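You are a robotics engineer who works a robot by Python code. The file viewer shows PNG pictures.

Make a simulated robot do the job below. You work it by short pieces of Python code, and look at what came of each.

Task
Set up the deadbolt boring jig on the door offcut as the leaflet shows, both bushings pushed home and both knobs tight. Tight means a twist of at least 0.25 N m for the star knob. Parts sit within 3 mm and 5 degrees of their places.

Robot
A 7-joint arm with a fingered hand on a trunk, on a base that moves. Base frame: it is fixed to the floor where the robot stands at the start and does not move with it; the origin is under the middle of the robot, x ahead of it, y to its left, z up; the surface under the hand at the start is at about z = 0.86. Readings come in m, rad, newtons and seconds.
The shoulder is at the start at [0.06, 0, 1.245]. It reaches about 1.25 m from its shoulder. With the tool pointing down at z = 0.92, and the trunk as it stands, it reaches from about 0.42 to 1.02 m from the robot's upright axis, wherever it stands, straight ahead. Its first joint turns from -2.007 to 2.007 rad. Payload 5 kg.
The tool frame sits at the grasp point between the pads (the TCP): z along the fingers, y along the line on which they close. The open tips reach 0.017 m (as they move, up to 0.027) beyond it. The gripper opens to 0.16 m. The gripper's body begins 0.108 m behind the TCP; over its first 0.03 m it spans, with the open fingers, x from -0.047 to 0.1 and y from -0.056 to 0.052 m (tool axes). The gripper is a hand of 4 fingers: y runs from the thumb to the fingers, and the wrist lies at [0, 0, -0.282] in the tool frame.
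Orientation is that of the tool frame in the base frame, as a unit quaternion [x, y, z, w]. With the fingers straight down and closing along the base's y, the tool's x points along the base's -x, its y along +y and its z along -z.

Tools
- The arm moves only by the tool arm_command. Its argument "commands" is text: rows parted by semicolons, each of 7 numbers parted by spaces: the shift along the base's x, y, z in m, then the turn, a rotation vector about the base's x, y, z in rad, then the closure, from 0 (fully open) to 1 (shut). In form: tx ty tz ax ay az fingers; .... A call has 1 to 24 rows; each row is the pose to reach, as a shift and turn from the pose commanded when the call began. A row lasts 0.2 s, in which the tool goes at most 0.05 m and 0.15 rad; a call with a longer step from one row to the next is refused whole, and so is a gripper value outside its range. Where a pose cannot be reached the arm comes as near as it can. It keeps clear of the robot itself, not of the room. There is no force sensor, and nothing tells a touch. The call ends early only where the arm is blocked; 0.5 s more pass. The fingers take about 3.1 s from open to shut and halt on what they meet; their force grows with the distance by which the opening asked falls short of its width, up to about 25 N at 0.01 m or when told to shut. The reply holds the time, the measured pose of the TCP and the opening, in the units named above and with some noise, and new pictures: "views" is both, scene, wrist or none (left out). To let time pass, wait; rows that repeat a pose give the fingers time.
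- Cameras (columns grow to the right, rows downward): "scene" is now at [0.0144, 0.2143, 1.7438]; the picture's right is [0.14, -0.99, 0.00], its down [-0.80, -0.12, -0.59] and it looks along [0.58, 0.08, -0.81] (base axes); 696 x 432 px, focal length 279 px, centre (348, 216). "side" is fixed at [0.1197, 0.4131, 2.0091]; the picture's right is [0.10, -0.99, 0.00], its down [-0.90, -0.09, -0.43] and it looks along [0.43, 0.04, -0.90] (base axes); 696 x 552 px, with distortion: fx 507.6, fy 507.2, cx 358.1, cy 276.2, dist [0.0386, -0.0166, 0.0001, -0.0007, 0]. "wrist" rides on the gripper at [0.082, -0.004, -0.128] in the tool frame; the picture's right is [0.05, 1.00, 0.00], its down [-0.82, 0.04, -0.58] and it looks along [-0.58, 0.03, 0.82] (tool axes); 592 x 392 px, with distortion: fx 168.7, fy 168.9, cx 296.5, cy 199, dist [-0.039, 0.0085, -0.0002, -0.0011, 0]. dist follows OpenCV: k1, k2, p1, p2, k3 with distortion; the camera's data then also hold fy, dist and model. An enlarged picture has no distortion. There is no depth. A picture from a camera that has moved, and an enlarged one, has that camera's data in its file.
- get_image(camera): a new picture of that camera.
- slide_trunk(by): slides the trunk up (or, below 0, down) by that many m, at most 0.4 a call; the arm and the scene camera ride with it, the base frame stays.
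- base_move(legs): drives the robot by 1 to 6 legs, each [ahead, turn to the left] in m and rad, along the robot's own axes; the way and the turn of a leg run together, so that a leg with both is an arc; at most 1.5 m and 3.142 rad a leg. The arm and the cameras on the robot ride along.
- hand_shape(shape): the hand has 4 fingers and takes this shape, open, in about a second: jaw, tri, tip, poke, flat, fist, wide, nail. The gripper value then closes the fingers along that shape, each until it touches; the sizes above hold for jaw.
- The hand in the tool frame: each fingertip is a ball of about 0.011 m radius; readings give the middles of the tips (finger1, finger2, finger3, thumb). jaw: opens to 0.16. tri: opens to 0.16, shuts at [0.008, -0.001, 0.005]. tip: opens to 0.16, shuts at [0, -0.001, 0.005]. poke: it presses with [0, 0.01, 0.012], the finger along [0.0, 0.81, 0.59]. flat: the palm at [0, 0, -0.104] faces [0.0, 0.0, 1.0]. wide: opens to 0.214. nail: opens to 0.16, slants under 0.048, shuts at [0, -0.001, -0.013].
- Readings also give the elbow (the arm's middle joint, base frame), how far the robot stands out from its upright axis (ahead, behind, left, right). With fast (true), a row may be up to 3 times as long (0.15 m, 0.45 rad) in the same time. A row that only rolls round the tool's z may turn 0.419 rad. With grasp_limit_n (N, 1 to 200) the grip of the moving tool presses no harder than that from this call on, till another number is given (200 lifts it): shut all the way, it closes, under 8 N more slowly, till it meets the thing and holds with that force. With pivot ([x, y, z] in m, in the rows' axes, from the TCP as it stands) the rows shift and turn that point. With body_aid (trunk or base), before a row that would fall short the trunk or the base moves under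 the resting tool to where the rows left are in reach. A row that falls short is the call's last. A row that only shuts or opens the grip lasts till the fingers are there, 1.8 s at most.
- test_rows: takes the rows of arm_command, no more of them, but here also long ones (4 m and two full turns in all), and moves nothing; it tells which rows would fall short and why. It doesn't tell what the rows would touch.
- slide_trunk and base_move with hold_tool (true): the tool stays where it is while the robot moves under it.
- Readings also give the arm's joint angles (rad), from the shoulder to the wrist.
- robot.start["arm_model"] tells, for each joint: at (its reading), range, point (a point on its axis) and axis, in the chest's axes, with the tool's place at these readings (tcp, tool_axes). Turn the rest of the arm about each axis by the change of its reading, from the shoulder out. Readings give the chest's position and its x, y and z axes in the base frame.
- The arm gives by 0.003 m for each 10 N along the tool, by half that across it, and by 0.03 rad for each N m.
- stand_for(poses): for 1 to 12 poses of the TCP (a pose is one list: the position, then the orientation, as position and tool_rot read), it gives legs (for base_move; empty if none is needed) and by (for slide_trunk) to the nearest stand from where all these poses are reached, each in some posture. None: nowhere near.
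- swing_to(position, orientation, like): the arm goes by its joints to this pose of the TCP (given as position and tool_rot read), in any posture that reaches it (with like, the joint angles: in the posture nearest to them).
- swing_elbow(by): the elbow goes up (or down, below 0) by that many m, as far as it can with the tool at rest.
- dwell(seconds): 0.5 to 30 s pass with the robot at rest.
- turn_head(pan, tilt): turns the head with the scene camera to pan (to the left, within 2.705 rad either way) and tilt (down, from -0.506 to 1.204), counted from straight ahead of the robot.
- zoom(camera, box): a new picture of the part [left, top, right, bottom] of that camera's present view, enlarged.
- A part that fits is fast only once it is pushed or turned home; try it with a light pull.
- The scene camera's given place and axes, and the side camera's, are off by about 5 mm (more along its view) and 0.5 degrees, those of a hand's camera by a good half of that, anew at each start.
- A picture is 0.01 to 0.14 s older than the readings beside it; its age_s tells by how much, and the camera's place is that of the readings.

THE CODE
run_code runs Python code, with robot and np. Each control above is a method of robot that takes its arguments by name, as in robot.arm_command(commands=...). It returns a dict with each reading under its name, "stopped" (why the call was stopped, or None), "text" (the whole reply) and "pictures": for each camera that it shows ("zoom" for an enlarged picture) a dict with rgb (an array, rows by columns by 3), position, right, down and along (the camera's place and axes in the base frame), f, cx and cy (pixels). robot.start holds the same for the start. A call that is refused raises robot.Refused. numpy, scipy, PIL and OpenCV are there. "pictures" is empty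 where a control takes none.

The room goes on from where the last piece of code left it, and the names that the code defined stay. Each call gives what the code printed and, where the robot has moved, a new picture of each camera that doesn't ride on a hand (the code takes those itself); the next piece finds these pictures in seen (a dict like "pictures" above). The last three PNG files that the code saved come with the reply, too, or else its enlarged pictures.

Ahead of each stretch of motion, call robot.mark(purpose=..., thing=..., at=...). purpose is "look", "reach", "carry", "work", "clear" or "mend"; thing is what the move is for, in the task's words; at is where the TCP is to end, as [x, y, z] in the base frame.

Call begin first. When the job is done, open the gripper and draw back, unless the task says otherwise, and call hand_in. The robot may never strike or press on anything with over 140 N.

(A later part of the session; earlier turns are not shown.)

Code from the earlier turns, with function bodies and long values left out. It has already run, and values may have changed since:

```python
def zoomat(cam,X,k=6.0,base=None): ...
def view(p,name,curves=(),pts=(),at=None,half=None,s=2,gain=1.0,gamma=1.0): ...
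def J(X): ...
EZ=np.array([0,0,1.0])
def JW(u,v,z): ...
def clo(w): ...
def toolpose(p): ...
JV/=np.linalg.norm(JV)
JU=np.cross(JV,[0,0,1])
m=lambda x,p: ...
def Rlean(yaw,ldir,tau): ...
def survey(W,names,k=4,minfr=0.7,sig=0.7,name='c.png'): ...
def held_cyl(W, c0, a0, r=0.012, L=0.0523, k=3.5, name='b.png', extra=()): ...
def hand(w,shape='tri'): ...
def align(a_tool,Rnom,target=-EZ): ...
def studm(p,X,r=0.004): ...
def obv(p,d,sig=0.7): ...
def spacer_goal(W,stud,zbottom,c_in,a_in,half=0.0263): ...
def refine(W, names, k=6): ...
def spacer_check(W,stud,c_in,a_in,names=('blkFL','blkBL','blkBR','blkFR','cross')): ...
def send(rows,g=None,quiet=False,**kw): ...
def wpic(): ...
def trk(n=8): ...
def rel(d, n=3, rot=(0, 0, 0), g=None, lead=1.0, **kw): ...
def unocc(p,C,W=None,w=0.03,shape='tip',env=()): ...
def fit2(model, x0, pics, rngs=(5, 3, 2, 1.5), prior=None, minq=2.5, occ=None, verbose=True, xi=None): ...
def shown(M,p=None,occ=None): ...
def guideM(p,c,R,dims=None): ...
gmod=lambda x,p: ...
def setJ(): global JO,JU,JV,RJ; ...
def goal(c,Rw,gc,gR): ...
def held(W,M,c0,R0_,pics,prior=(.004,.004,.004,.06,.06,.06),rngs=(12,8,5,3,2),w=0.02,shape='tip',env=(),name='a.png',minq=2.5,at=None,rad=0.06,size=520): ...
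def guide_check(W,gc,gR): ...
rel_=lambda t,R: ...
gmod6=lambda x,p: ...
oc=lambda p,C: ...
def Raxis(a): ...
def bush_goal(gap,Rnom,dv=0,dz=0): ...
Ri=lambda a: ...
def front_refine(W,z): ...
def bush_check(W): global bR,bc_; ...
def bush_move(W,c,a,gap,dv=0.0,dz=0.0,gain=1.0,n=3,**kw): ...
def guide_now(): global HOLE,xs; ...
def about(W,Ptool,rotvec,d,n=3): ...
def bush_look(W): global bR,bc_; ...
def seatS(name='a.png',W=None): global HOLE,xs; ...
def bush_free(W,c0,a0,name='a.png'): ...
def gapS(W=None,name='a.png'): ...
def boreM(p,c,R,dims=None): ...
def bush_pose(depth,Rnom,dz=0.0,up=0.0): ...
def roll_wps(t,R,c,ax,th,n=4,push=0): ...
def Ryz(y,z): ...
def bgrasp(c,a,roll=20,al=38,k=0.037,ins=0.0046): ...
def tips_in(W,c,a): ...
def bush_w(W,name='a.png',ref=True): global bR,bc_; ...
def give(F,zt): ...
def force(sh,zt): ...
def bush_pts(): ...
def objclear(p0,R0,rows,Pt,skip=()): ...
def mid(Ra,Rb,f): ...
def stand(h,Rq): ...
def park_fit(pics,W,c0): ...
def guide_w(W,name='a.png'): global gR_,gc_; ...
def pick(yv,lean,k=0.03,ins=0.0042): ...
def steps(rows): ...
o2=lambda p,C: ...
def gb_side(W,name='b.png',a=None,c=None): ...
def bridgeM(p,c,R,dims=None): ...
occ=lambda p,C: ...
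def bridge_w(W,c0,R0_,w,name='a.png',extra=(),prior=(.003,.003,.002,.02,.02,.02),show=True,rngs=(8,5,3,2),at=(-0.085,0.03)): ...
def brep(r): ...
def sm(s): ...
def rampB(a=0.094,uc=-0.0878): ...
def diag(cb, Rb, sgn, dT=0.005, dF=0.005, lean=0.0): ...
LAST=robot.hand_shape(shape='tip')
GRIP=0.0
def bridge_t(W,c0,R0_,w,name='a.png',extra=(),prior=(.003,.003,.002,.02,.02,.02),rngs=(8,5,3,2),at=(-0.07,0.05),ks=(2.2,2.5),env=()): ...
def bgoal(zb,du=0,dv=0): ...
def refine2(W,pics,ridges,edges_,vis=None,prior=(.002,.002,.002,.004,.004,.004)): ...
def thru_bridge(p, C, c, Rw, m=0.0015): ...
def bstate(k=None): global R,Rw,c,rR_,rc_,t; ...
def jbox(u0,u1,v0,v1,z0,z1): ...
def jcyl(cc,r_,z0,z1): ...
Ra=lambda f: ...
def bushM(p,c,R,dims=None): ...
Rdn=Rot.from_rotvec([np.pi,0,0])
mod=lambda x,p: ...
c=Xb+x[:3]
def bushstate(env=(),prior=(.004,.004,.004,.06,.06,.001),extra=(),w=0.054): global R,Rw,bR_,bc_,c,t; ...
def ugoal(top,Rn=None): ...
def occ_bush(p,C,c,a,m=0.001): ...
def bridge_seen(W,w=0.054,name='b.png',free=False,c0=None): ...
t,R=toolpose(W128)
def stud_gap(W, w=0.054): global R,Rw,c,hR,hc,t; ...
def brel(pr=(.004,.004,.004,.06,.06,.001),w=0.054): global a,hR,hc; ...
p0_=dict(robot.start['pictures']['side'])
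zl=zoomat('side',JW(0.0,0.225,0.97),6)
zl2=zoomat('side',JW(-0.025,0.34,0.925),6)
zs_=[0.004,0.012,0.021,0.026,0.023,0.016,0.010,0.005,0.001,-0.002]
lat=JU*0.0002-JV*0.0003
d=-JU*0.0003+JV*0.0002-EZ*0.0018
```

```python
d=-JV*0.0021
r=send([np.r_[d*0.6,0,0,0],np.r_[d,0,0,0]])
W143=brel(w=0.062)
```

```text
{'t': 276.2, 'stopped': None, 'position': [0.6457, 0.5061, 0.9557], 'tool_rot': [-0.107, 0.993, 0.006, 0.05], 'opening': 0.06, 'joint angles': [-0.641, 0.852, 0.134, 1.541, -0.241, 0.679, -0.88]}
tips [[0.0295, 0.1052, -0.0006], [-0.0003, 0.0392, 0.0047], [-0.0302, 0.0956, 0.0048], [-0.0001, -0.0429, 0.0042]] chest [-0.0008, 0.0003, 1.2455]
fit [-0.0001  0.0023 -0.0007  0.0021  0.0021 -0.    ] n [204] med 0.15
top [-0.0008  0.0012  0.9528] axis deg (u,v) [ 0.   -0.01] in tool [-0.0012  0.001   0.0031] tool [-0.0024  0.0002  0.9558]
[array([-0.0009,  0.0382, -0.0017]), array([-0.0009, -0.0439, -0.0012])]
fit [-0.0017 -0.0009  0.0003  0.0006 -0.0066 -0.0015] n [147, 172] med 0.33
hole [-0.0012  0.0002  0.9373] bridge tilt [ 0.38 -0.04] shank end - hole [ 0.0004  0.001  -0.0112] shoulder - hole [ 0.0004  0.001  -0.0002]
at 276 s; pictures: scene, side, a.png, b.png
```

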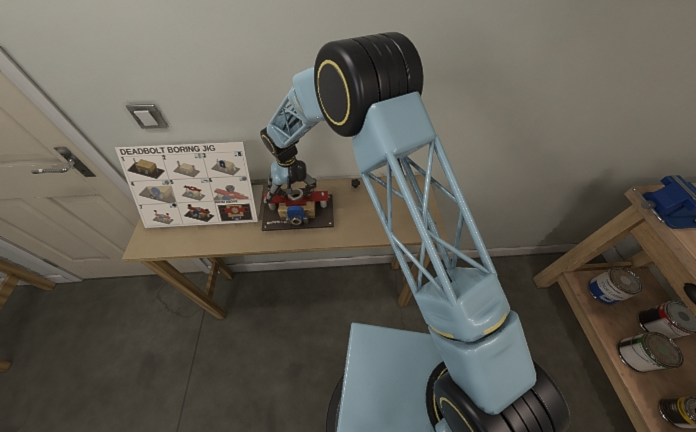

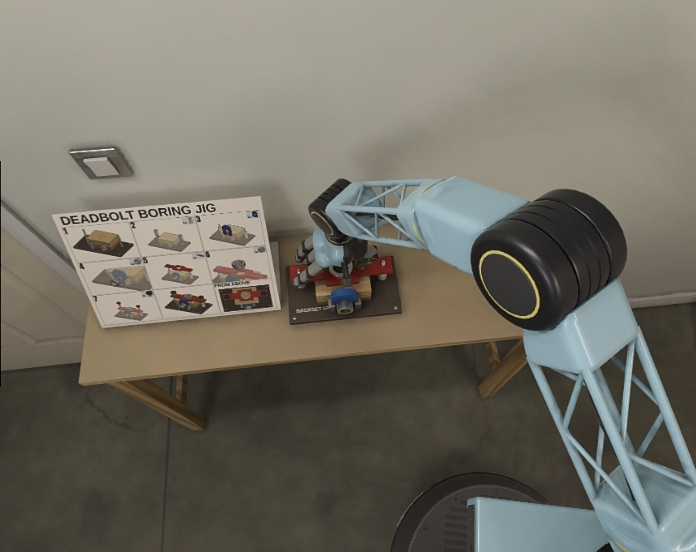

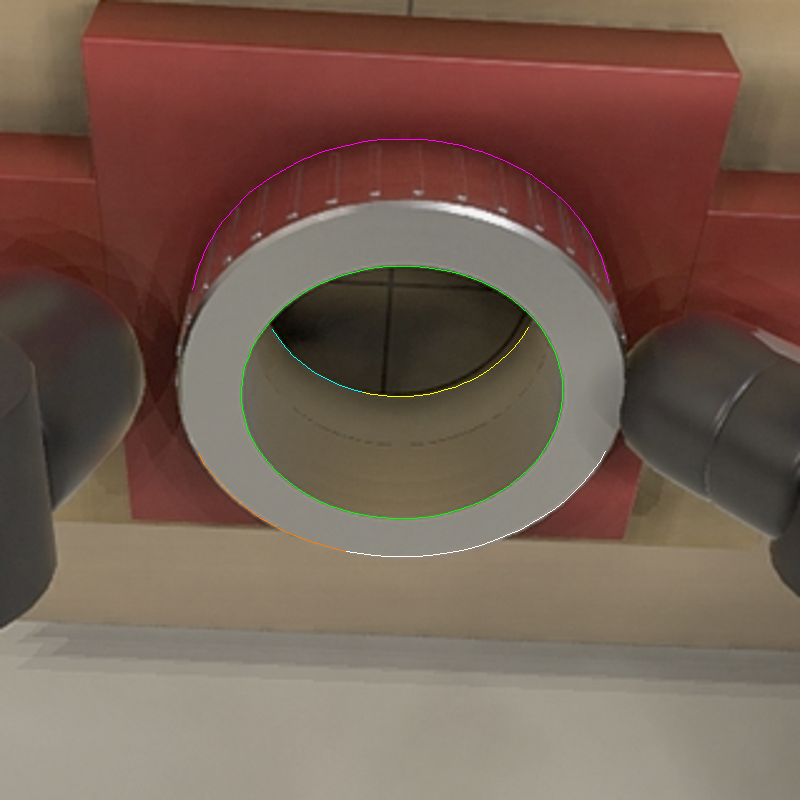

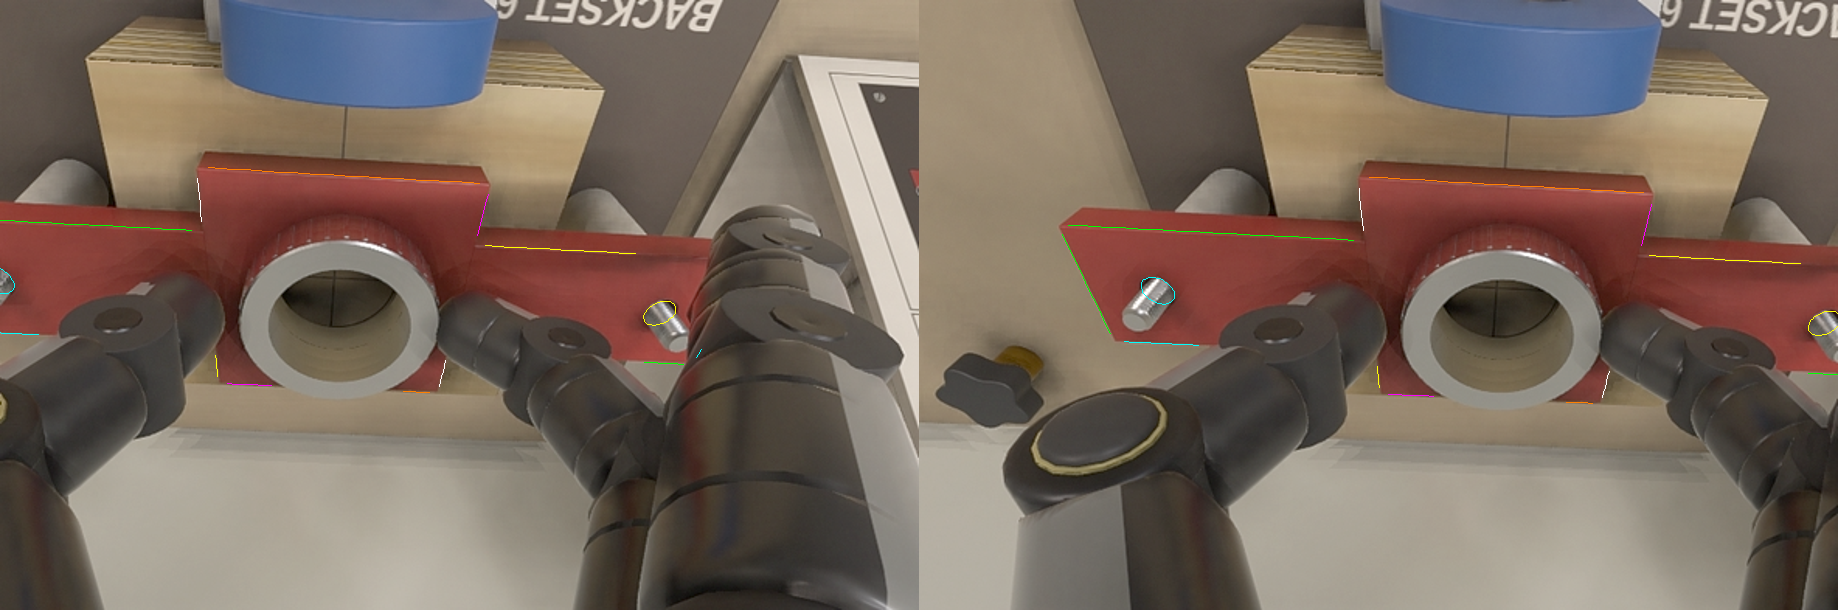

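```python
d=-JV*0.0012
r=send([np.r_[d,0,0,0]])
W144=brel(w=0.062)
```

```text
{'t': 276.8, 'stopped': None, 'position': [0.6448, 0.5053, 0.955], 'tool_rot': [-0.107, 0.993, 0.006, 0.05], 'opening': 0.0602, 'joint angles': [-0.639, 0.852, 0.136, 1.541, -0.241, 0.679, -0.881]}
tips [[0.0295, 0.1052, -0.0006], [0.0004, 0.0395, 0.0061], [-0.0302, 0.0956, 0.0048], [0.0004, -0.0418, 0.0043]] chest [0.0, -0.0001, 1.2449]
fit [-0.0002  0.0007  0.0003 -0.0004 -0.0003  0.    ] n [203] med 0.18
top [-0.0009  0.0019  0.9516] axis deg (u,v) [-0.08  0.07] in tool [-0.0012  0.0017  0.0028] tool [-0.0024  0.0002  0.9542]
[array([-0.0014,  0.0378, -0.0034]), array([-0.0013, -0.0435, -0.0017])]
fit [-0.002  -0.0003 -0.001   0.0013 -0.0049 -0.0017] n [148, 171] med 0.3
hole [-0.0013  0.0009  0.936 ] bridge tilt [0.29 0.01] shank end - hole [ 0.0004  0.0011 -0.0111] shoulder - hole [ 0.0004  0.001  -0.0001]
at 277 s; pictures: scene, side, a.png, b.png
```

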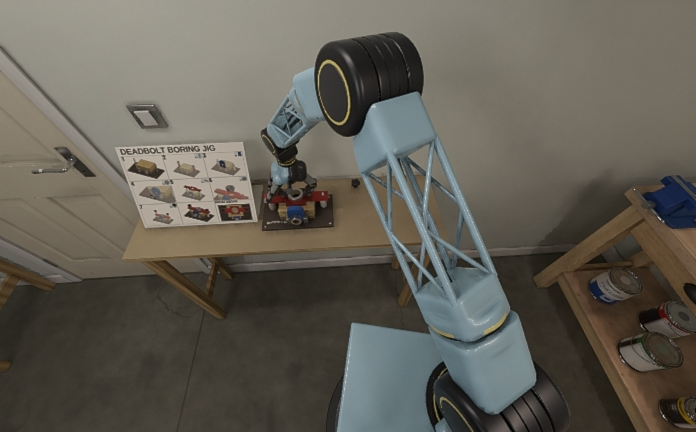

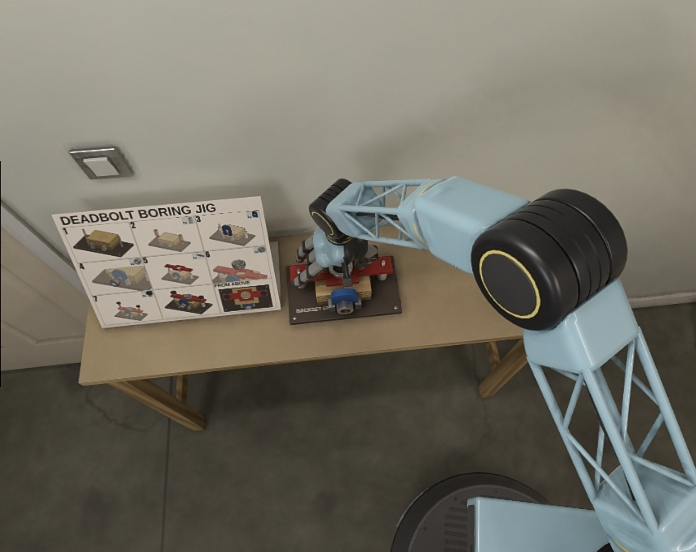

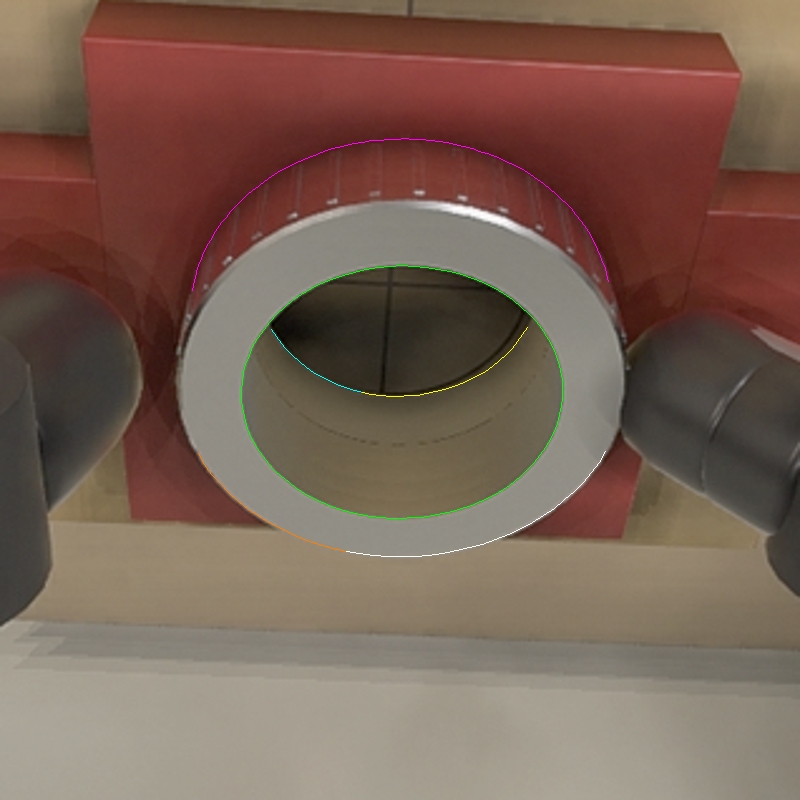

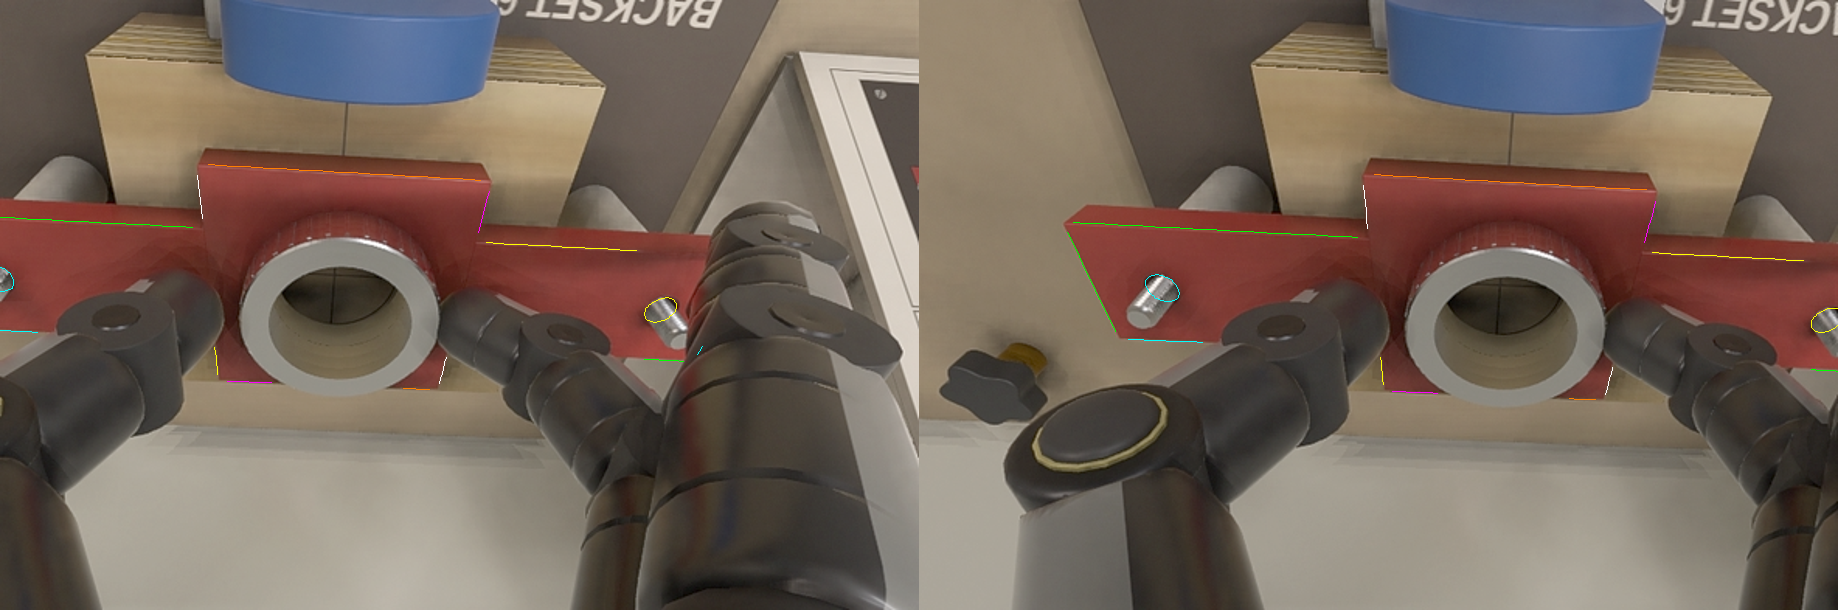

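```python
d=-JV*0.002
r=send([np.r_[d*0.5,0,0,0],np.r_[d,0,0,0]])
W145=brel(w=0.062)
```

```text
{'t': 277.7, 'stopped': None, 'position': [0.6466, 0.5032, 0.9538], 'tool_rot': [-0.107, 0.993, 0.006, 0.048], 'opening': 0.0628, 'joint angles': [-0.634, 0.85, 0.138, 1.545, -0.239, 0.677, -0.883]}
tips [[0.0295, 0.1052, -0.0006], [-0.0001, 0.04, 0.0053], [-0.0302, 0.0956, 0.0048], [-0.0003, -0.0444, 0.0028]] chest [0.0003, -0.0001, 1.2448]
fit [-0.0001  0.0004  0.0003 -0.0001 -0.0024 -0.    ] n [210] med 0.16
top [-0.0004 -0.      0.9531] axis deg (u,v) [0.06 0.09] in tool [-0.0012  0.0021  0.0026] tool [-0.0019 -0.0021  0.9555]
[array([-0.0009,  0.0379, -0.0028]), array([-0.0008, -0.0465, -0.0004])]
fit [-0.0017 -0.0002  0.0007  0.0019 -0.0058 -0.0017] n [146, 168] med 0.33
hole [-0.001   0.0009  0.9377] bridge tilt [0.35 0.03] shank end - hole [ 0.0006 -0.0009 -0.0113] shoulder - hole [ 0.0006 -0.0009 -0.0003]
at 278 s; pictures: scene, side, a.png, b.png
```

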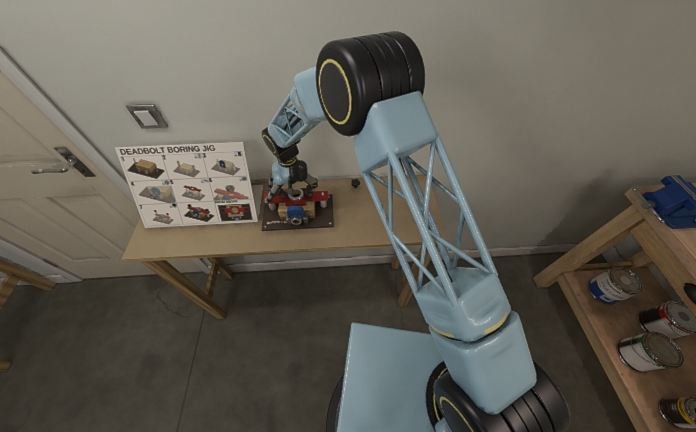

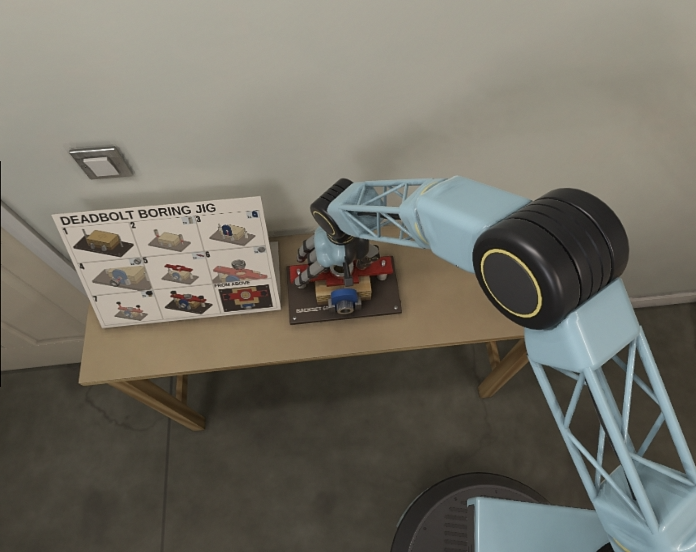

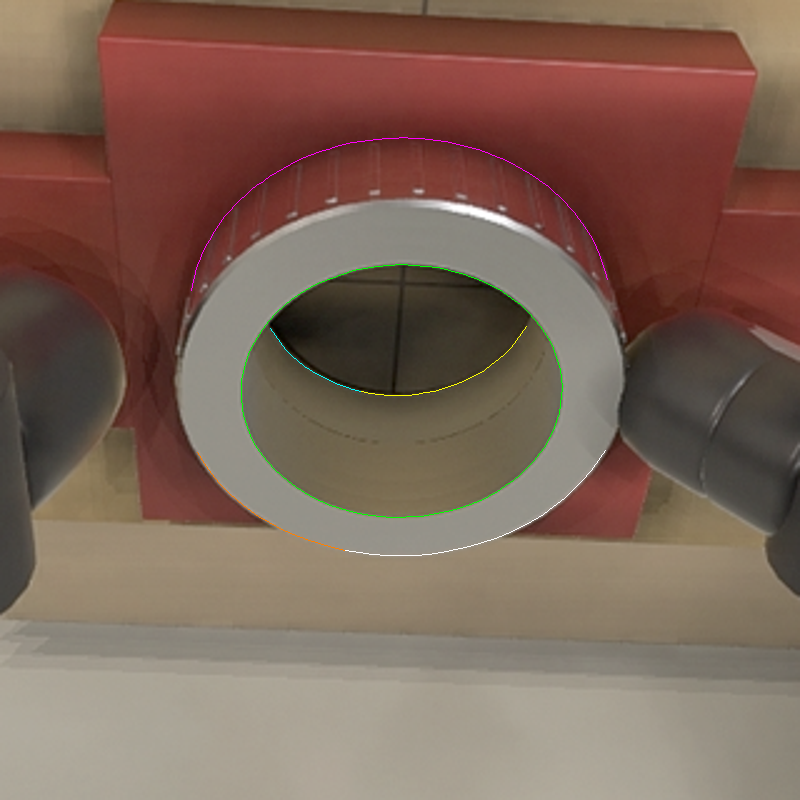

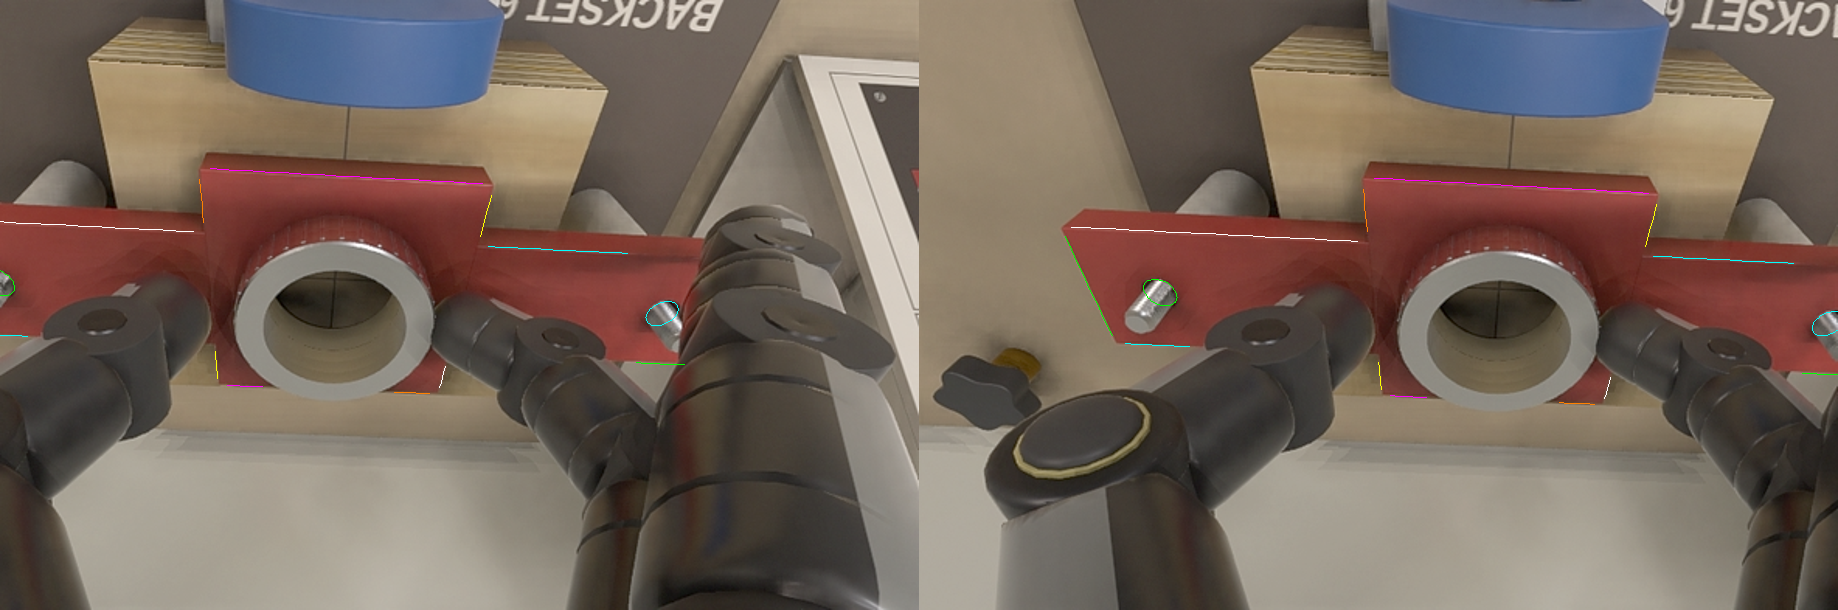

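```python
cB=c.copy(); tgP=cB+EZ*0.0165-R.apply([0,-0.0015,0.005]); d=tgP-t; print(np.round(d,4))
robot.mark(purpose='work',thing='large bushing',at=[float(x) for x in tgP-EZ*0.004])
rows=[np.r_[d[0]*a_,d[1]*a_,d[2]*b_,0,0,0] for a_,b_ in((0.6,0.35),(1,0.85),(1,1.08),(1,1.08))]
r=send(rows,[clo(0.066),clo(0.062),clo(0.048),clo(0.027)],grasp_limit_n=200)
W146=wpic(); t,R=toolpose(W146); bc_=R.inv().apply(cB-t); bR_=R.inv()*Rdn
W146=brel(pr=(.004,.004,.006,.01,.01,.001),w=0.028)
```

```text
[0.0002 0.0038 0.019 ]
{'t': 279.9, 'stopped': None, 'position': [0.6459, 0.5083, 0.9753], 'tool_rot': [-0.107, 0.993, 0.008, 0.048], 'opening': 0.028, 'joint angles': [-0.634, 0.829, 0.145, 1.538, -0.234, 0.703, -0.885]}
tips [[0.0306, 0.1229, -0.0137], [0.0004, 0.0237, 0.0057], [-0.03, 0.1193, -0.0105], [0.0, -0.0273, 0.0046]] chest [0.0004, -0.0, 1.2449]
fit [ 0.0017  0.0002 -0.0006  0.0031 -0.0002 -0.    ] n [167] med 0.11
top [ 0.0013 -0.0002  0.9525] axis deg (u,v) [0.05 0.17] in tool [ 0.0012 -0.0027  0.0211] tool [0.0004 0.0024 0.9737]
[array([-0.0008,  0.0263,  0.0156]), array([-0.0004, -0.0247,  0.0165])]
fit [ 0.0002  0.0001 -0.0003 -0.0012  0.0003 -0.0005] n [161, 173] med 0.16
hole [0.0009 0.0008 0.9367] bridge tilt [-0.03 -0.06] shank end - hole [ 0.0005 -0.0009 -0.0109] shoulder - hole [ 0.0005 -0.0009  0.0001]
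at 280 s; pictures: scene, side, a.png, b.png
```

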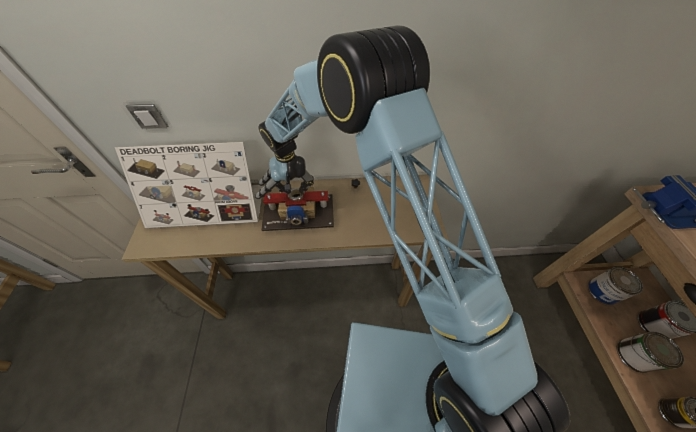

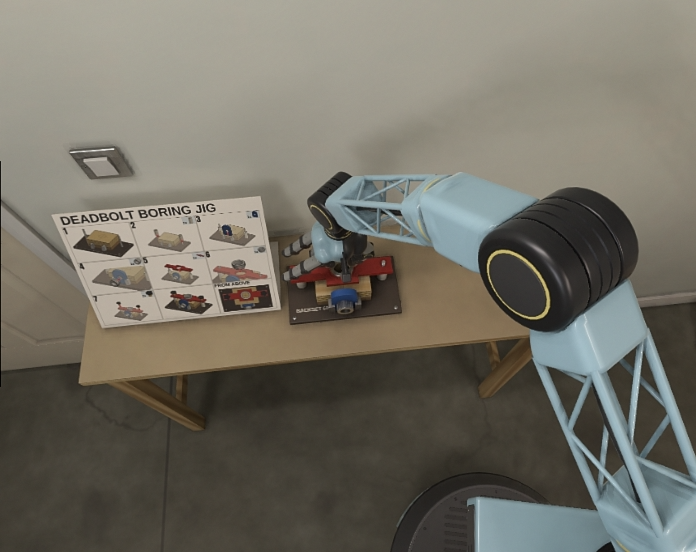

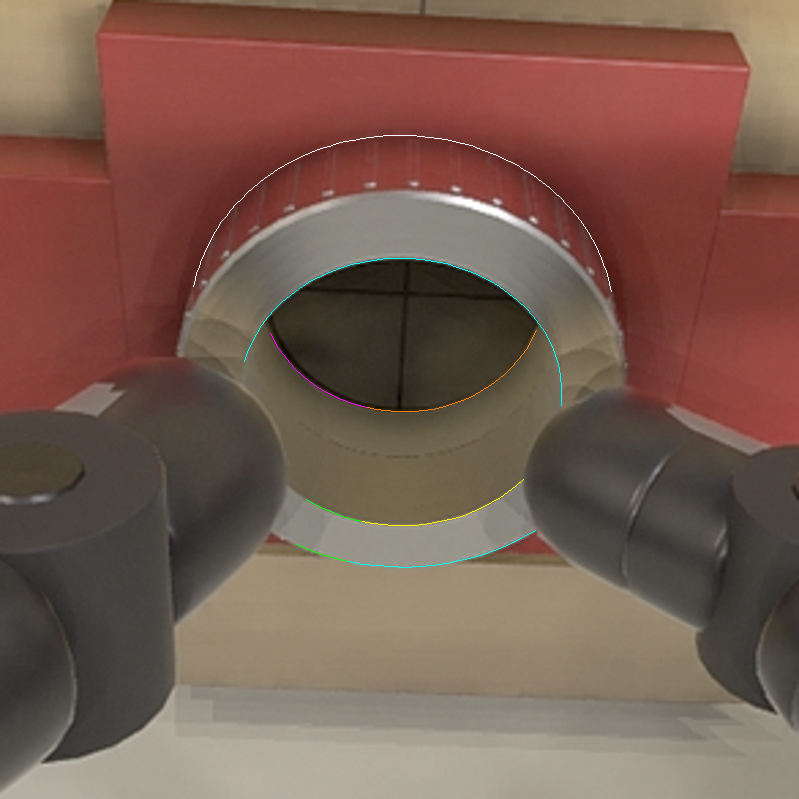

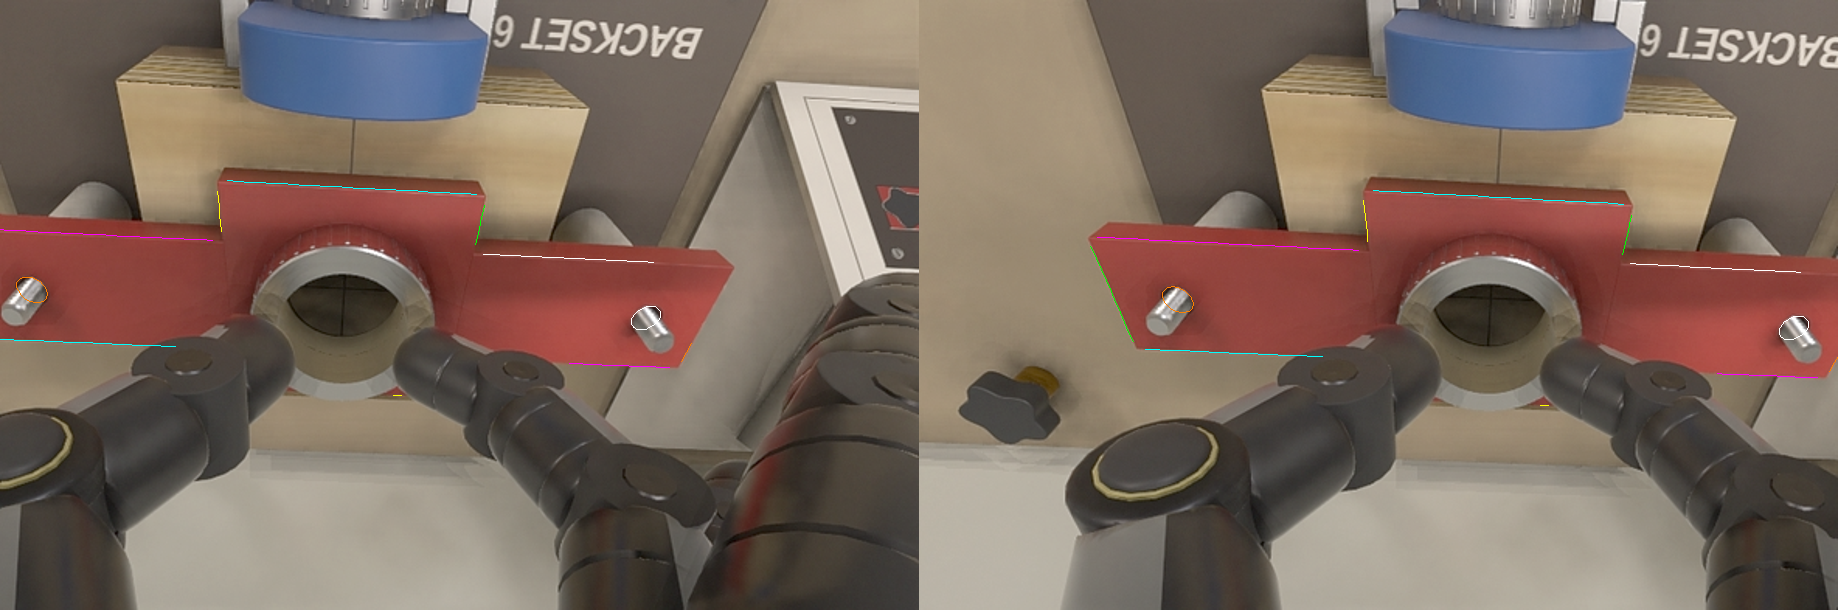

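```python
p0=np.array(LAST['position'])
rows=[np.r_[JV*v_+JU*u_-EZ*z_,0,0,0] for u_,v_,z_ in((0.0004,-0.0012,0.003),(0.0004,-0.0012,0.0068),(0.0002,0.0,0.0075),(0.0,0.0012,0.0075))]
r=send(rows); sh=np.array(r['position'])-(p0+rows[-1][:3]); print('short',np.round(sh,4),'force',np.round(force(sh,R.apply(EZ)),1))
bc_=bc_+[0,0,-0.005]
W147=brel(pr=(.004,.004,.006,.01,.01,.001),w=0.028)
```

```text
{'t': 281.1, 'stopped': None, 'position': [0.6463, 0.5084, 0.9704], 'tool_rot': [-0.107, 0.993, 0.012, 0.05], 'opening': 0.0268, 'joint angles': [-0.63, 0.834, 0.148, 1.541, -0.234, 0.691, -0.885]}
tips [[0.0306, 0.1229, -0.0137], [0.0, 0.0226, 0.0053], [-0.03, 0.1193, -0.0105], [0.0004, -0.0269, 0.0051]] chest [0.0, -0.0004, 1.2449]
short [ 0.0007 -0.0011  0.0026] force [ 5.2 -6.9  8.9]
fit [ 0.0005 -0.0005 -0.0009 -0.0076 -0.0001 -0.    ] n [162] med 0.14
top [ 0.0004 -0.0004  0.9523] axis deg (u,v) [0.04 0.12] in tool [ 0.0009 -0.0033  0.0171] tool [-0.0005  0.0027  0.9694]
[array([-0.0004,  0.0257,  0.0121]), array([-0.0007, -0.0238,  0.0117])]
fit [-0.0008 -0.0004 -0.0003 -0.0019  0.0018 -0.001 ] n [162, 175] med 0.18
hole [-0.0002  0.0005  0.9367] bridge tilt [-0.13 -0.09] shank end - hole [ 0.0006 -0.0008 -0.0111] shoulder - hole [ 0.0006 -0.0009 -0.0001]
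at 281 s; pictures: scene, side, a.png, b.png
```

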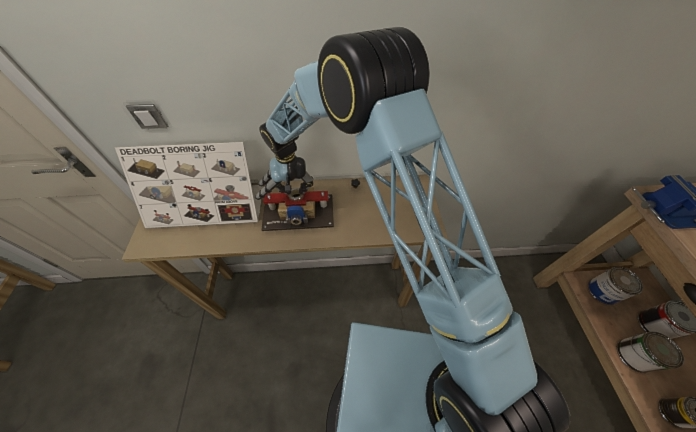

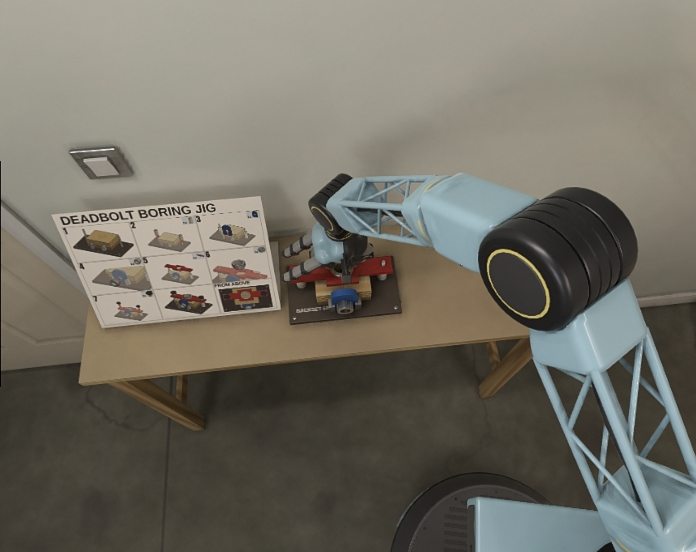

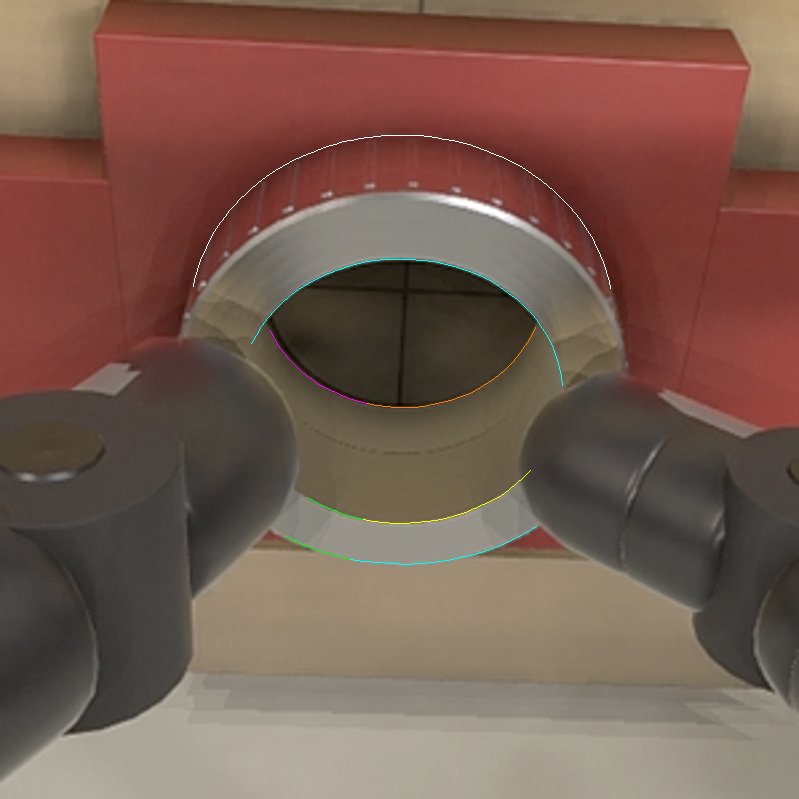

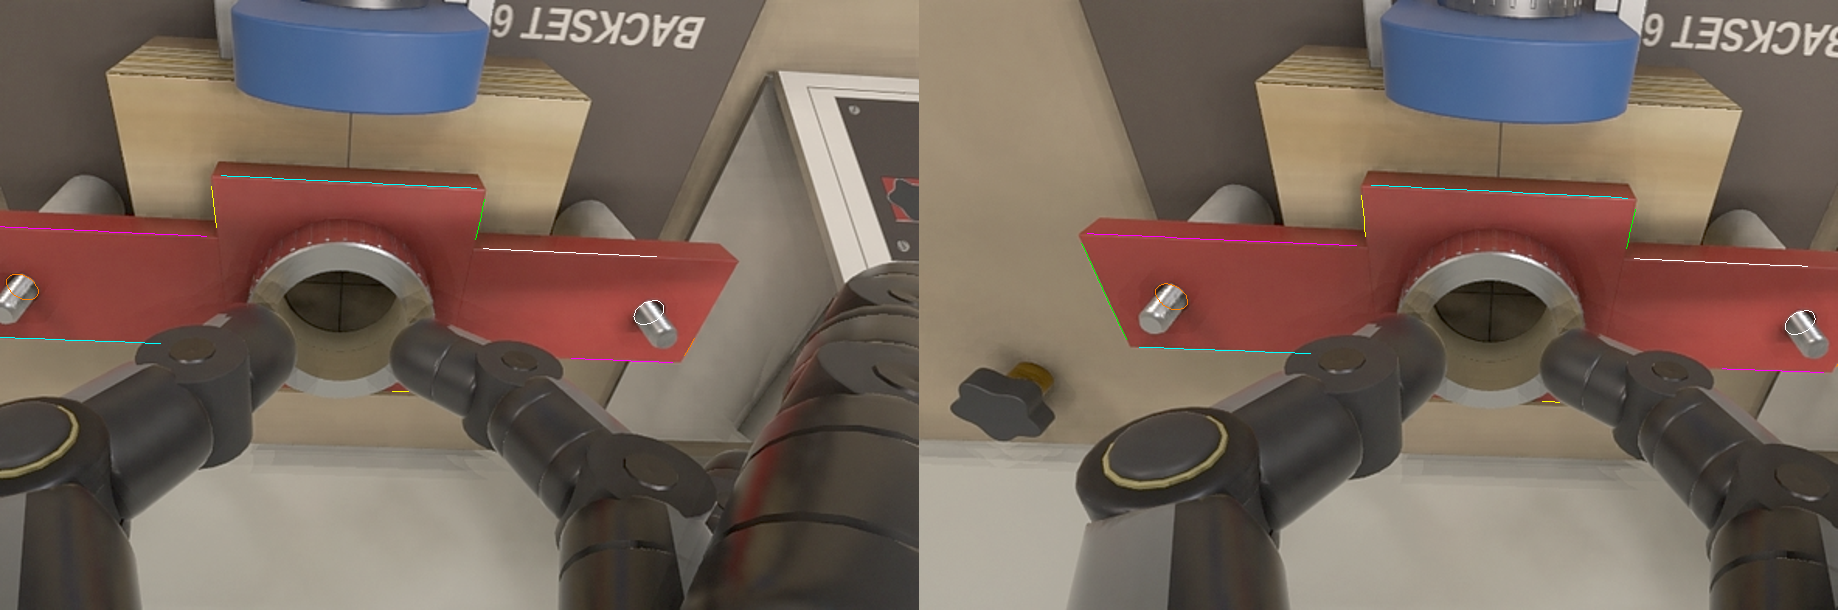

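```python
pc_=p0+rows[-1][:3]; d=-EZ*0.016+JU*0.001
r=send([np.r_[d*b_,0,0,0] for b_ in(0.25,0.55,0.8,1,1)]); pc_=pc_+d; sh=np.array(r['position'])-pc_; print('short',np.round(sh,4),'force',np.round(force(sh,R.apply(EZ)),1))
W148=brel(pr=(.004,.004,.006,.01,.01,.001),w=0.028)
```

```text
{'t': 282.6, 'stopped': None, 'position': [0.649, 0.5025, 0.9645], 'tool_rot': [-0.105, 0.993, -0.001, 0.05], 'opening': 0.023, 'joint angles': [-0.642, 0.848, 0.131, 1.527, -0.248, 0.703, -0.871]}
tips [[0.0297, 0.114, -0.0061], [-0.0001, 0.011, 0.004], [-0.0298, 0.1126, -0.0041], [0.0001, -0.0199, -0.001]] chest [-0.0008, -0.0013, 1.2444]
short [ 0.0024 -0.0072  0.0127] force [ 19.9 -46.5  42.8]
fit [-0.004  -0.0007  0.006  -0.0163  0.0019 -0.    ] n [65] med 0.82
top [-0.0027 -0.0077  0.9511] axis deg (u,v) [-0.4  -2.07] in tool [ 0.0043 -0.0032  0.0107] tool [ 0.0005 -0.0044  0.9621]
[array([0.0038, 0.0142, 0.007 ]), array([ 0.003 , -0.0166,  0.0123])]
fit [-0.0018 -0.0007 -0.0014 -0.0002  0.0039  0.0002] n [141, 170] med 0.18
hole [-0.0012  0.0004  0.9356] bridge tilt [-0.22  0.04] shank end - hole [-0.0017 -0.009  -0.0112] shoulder - hole [-0.0016 -0.0086 -0.0002]
at 283 s; pictures: scene, side, a.png, b.png
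```

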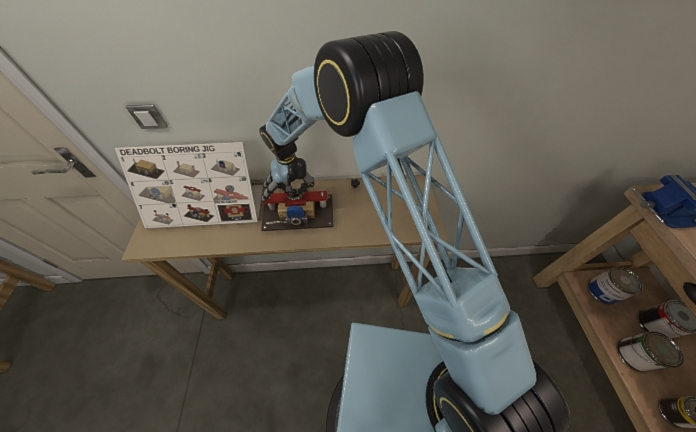

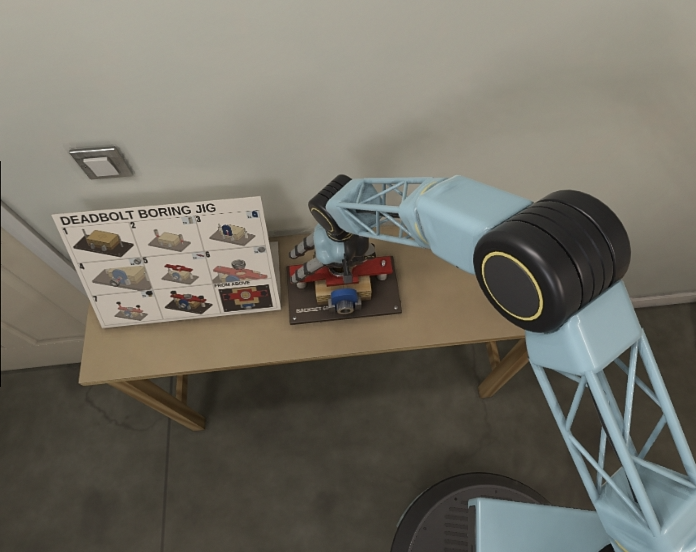

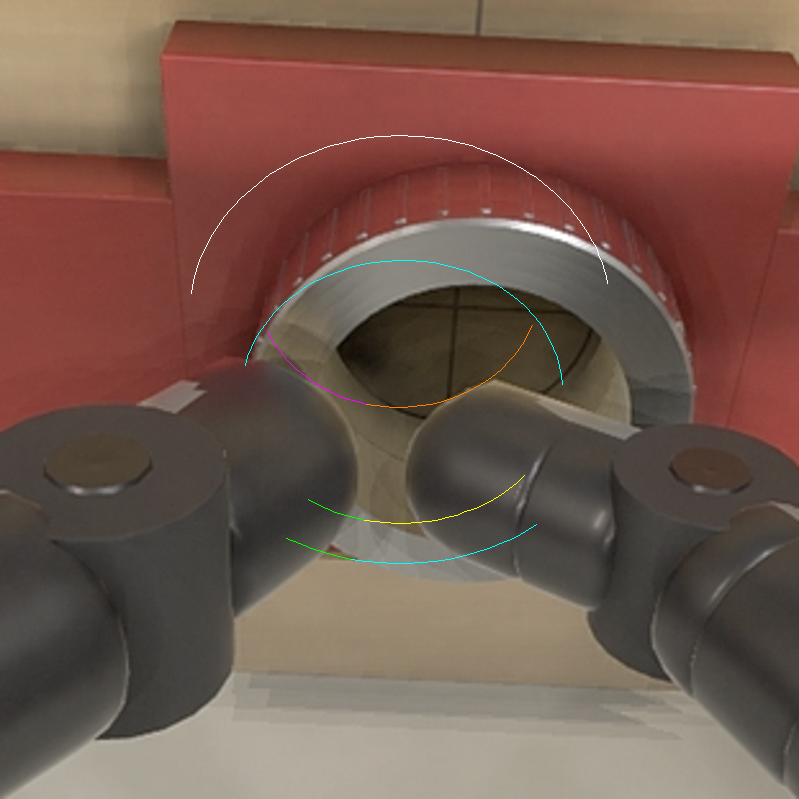

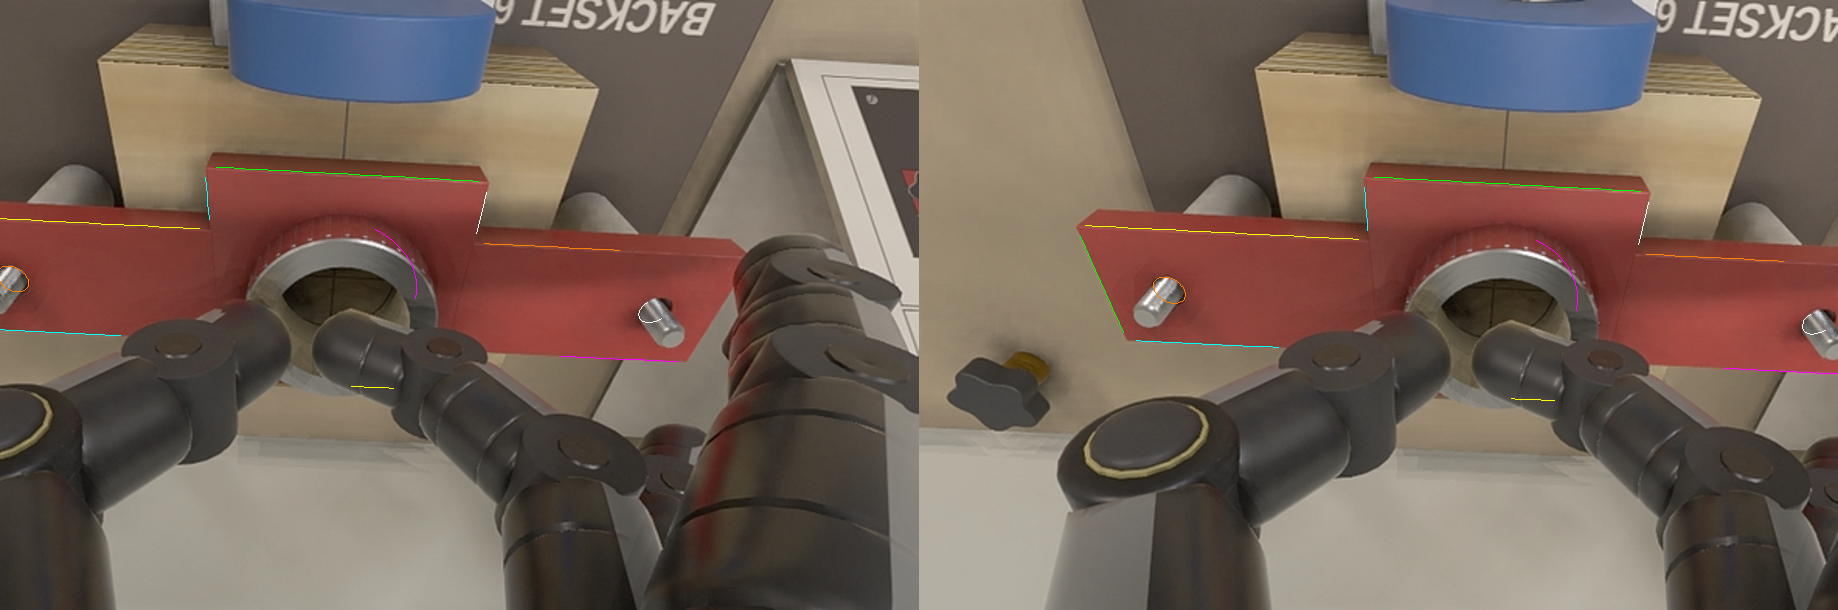

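```python
tgQ=cB-EZ*0.003-R.apply([0,-0.0015,0.005])+np.array([0.0,0.0003,0.0012]); dq=tgQ-pc_; print(np.round(dq,4))
up=np.r_[dq[:2]*0.5,0.0235]
rows=[np.r_[up*0.4,0,0,0],np.r_[up*0.8,0,0,0],np.r_[up,0,0,0],np.r_[up,0,0,0],np.r_[up*0.6+dq*0.4,0,0,0],np.r_[up*0.15+dq*0.85,0,0,0],np.r_[dq,0,0,0]]
r=send(rows,[clo(0.027),clo(0.027),clo(0.04),clo(0.068),clo(0.068),clo(0.068),clo(0.068)])
W149=wpic(); t,R=toolpose(W149); bc_=R.inv().apply(cB-t); bR_=R.inv()*Rdn
W149=brel(pr=(.004,.004,.006,.02,.02,.001),w=0.068)
```

```text
[ 0.0003 -0.0023  0.0045]
{'t': 285.2, 'stopped': None, 'position': [0.6478, 0.5054, 0.9571], 'tool_rot': [-0.107, 0.993, 0.006, 0.049], 'opening': 0.0671, 'joint angles': [-0.632, 0.853, 0.143, 1.536, -0.243, 0.681, -0.878]}
tips [[0.0299, 0.1242, -0.0149], [0.0, 0.0439, 0.0055], [-0.0303, 0.1227, -0.013], [0.0001, -0.0473, 0.0055]] chest [-0.0005, 0.0003, 1.2449]
fit [ 0.0021  0.0027 -0.0002  0.0003 -0.0014  0.    ] n [205] med 0.14
top [0.0023 0.0022 0.9529] axis deg (u,v) [ 0.08 -0.  ] in tool [-0.0002  0.0013  0.0033] tool [0.0018 0.0009 0.9562]
[array([-0.    ,  0.0426, -0.0021]), array([ 0.0001, -0.0486, -0.0024])]
fit [ 0.0009  0.0007  0.0003 -0.0007 -0.0038 -0.0001] n [152, 174] med 0.25
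hole [0.0017 0.0012 0.9373] bridge tilt [ 0.2  -0.09] shank end - hole [ 0.0006  0.001  -0.0111] shoulder - hole [ 0.0006  0.001  -0.0001]
at 285 s; pictures: scene, side, a.png, b.png
```

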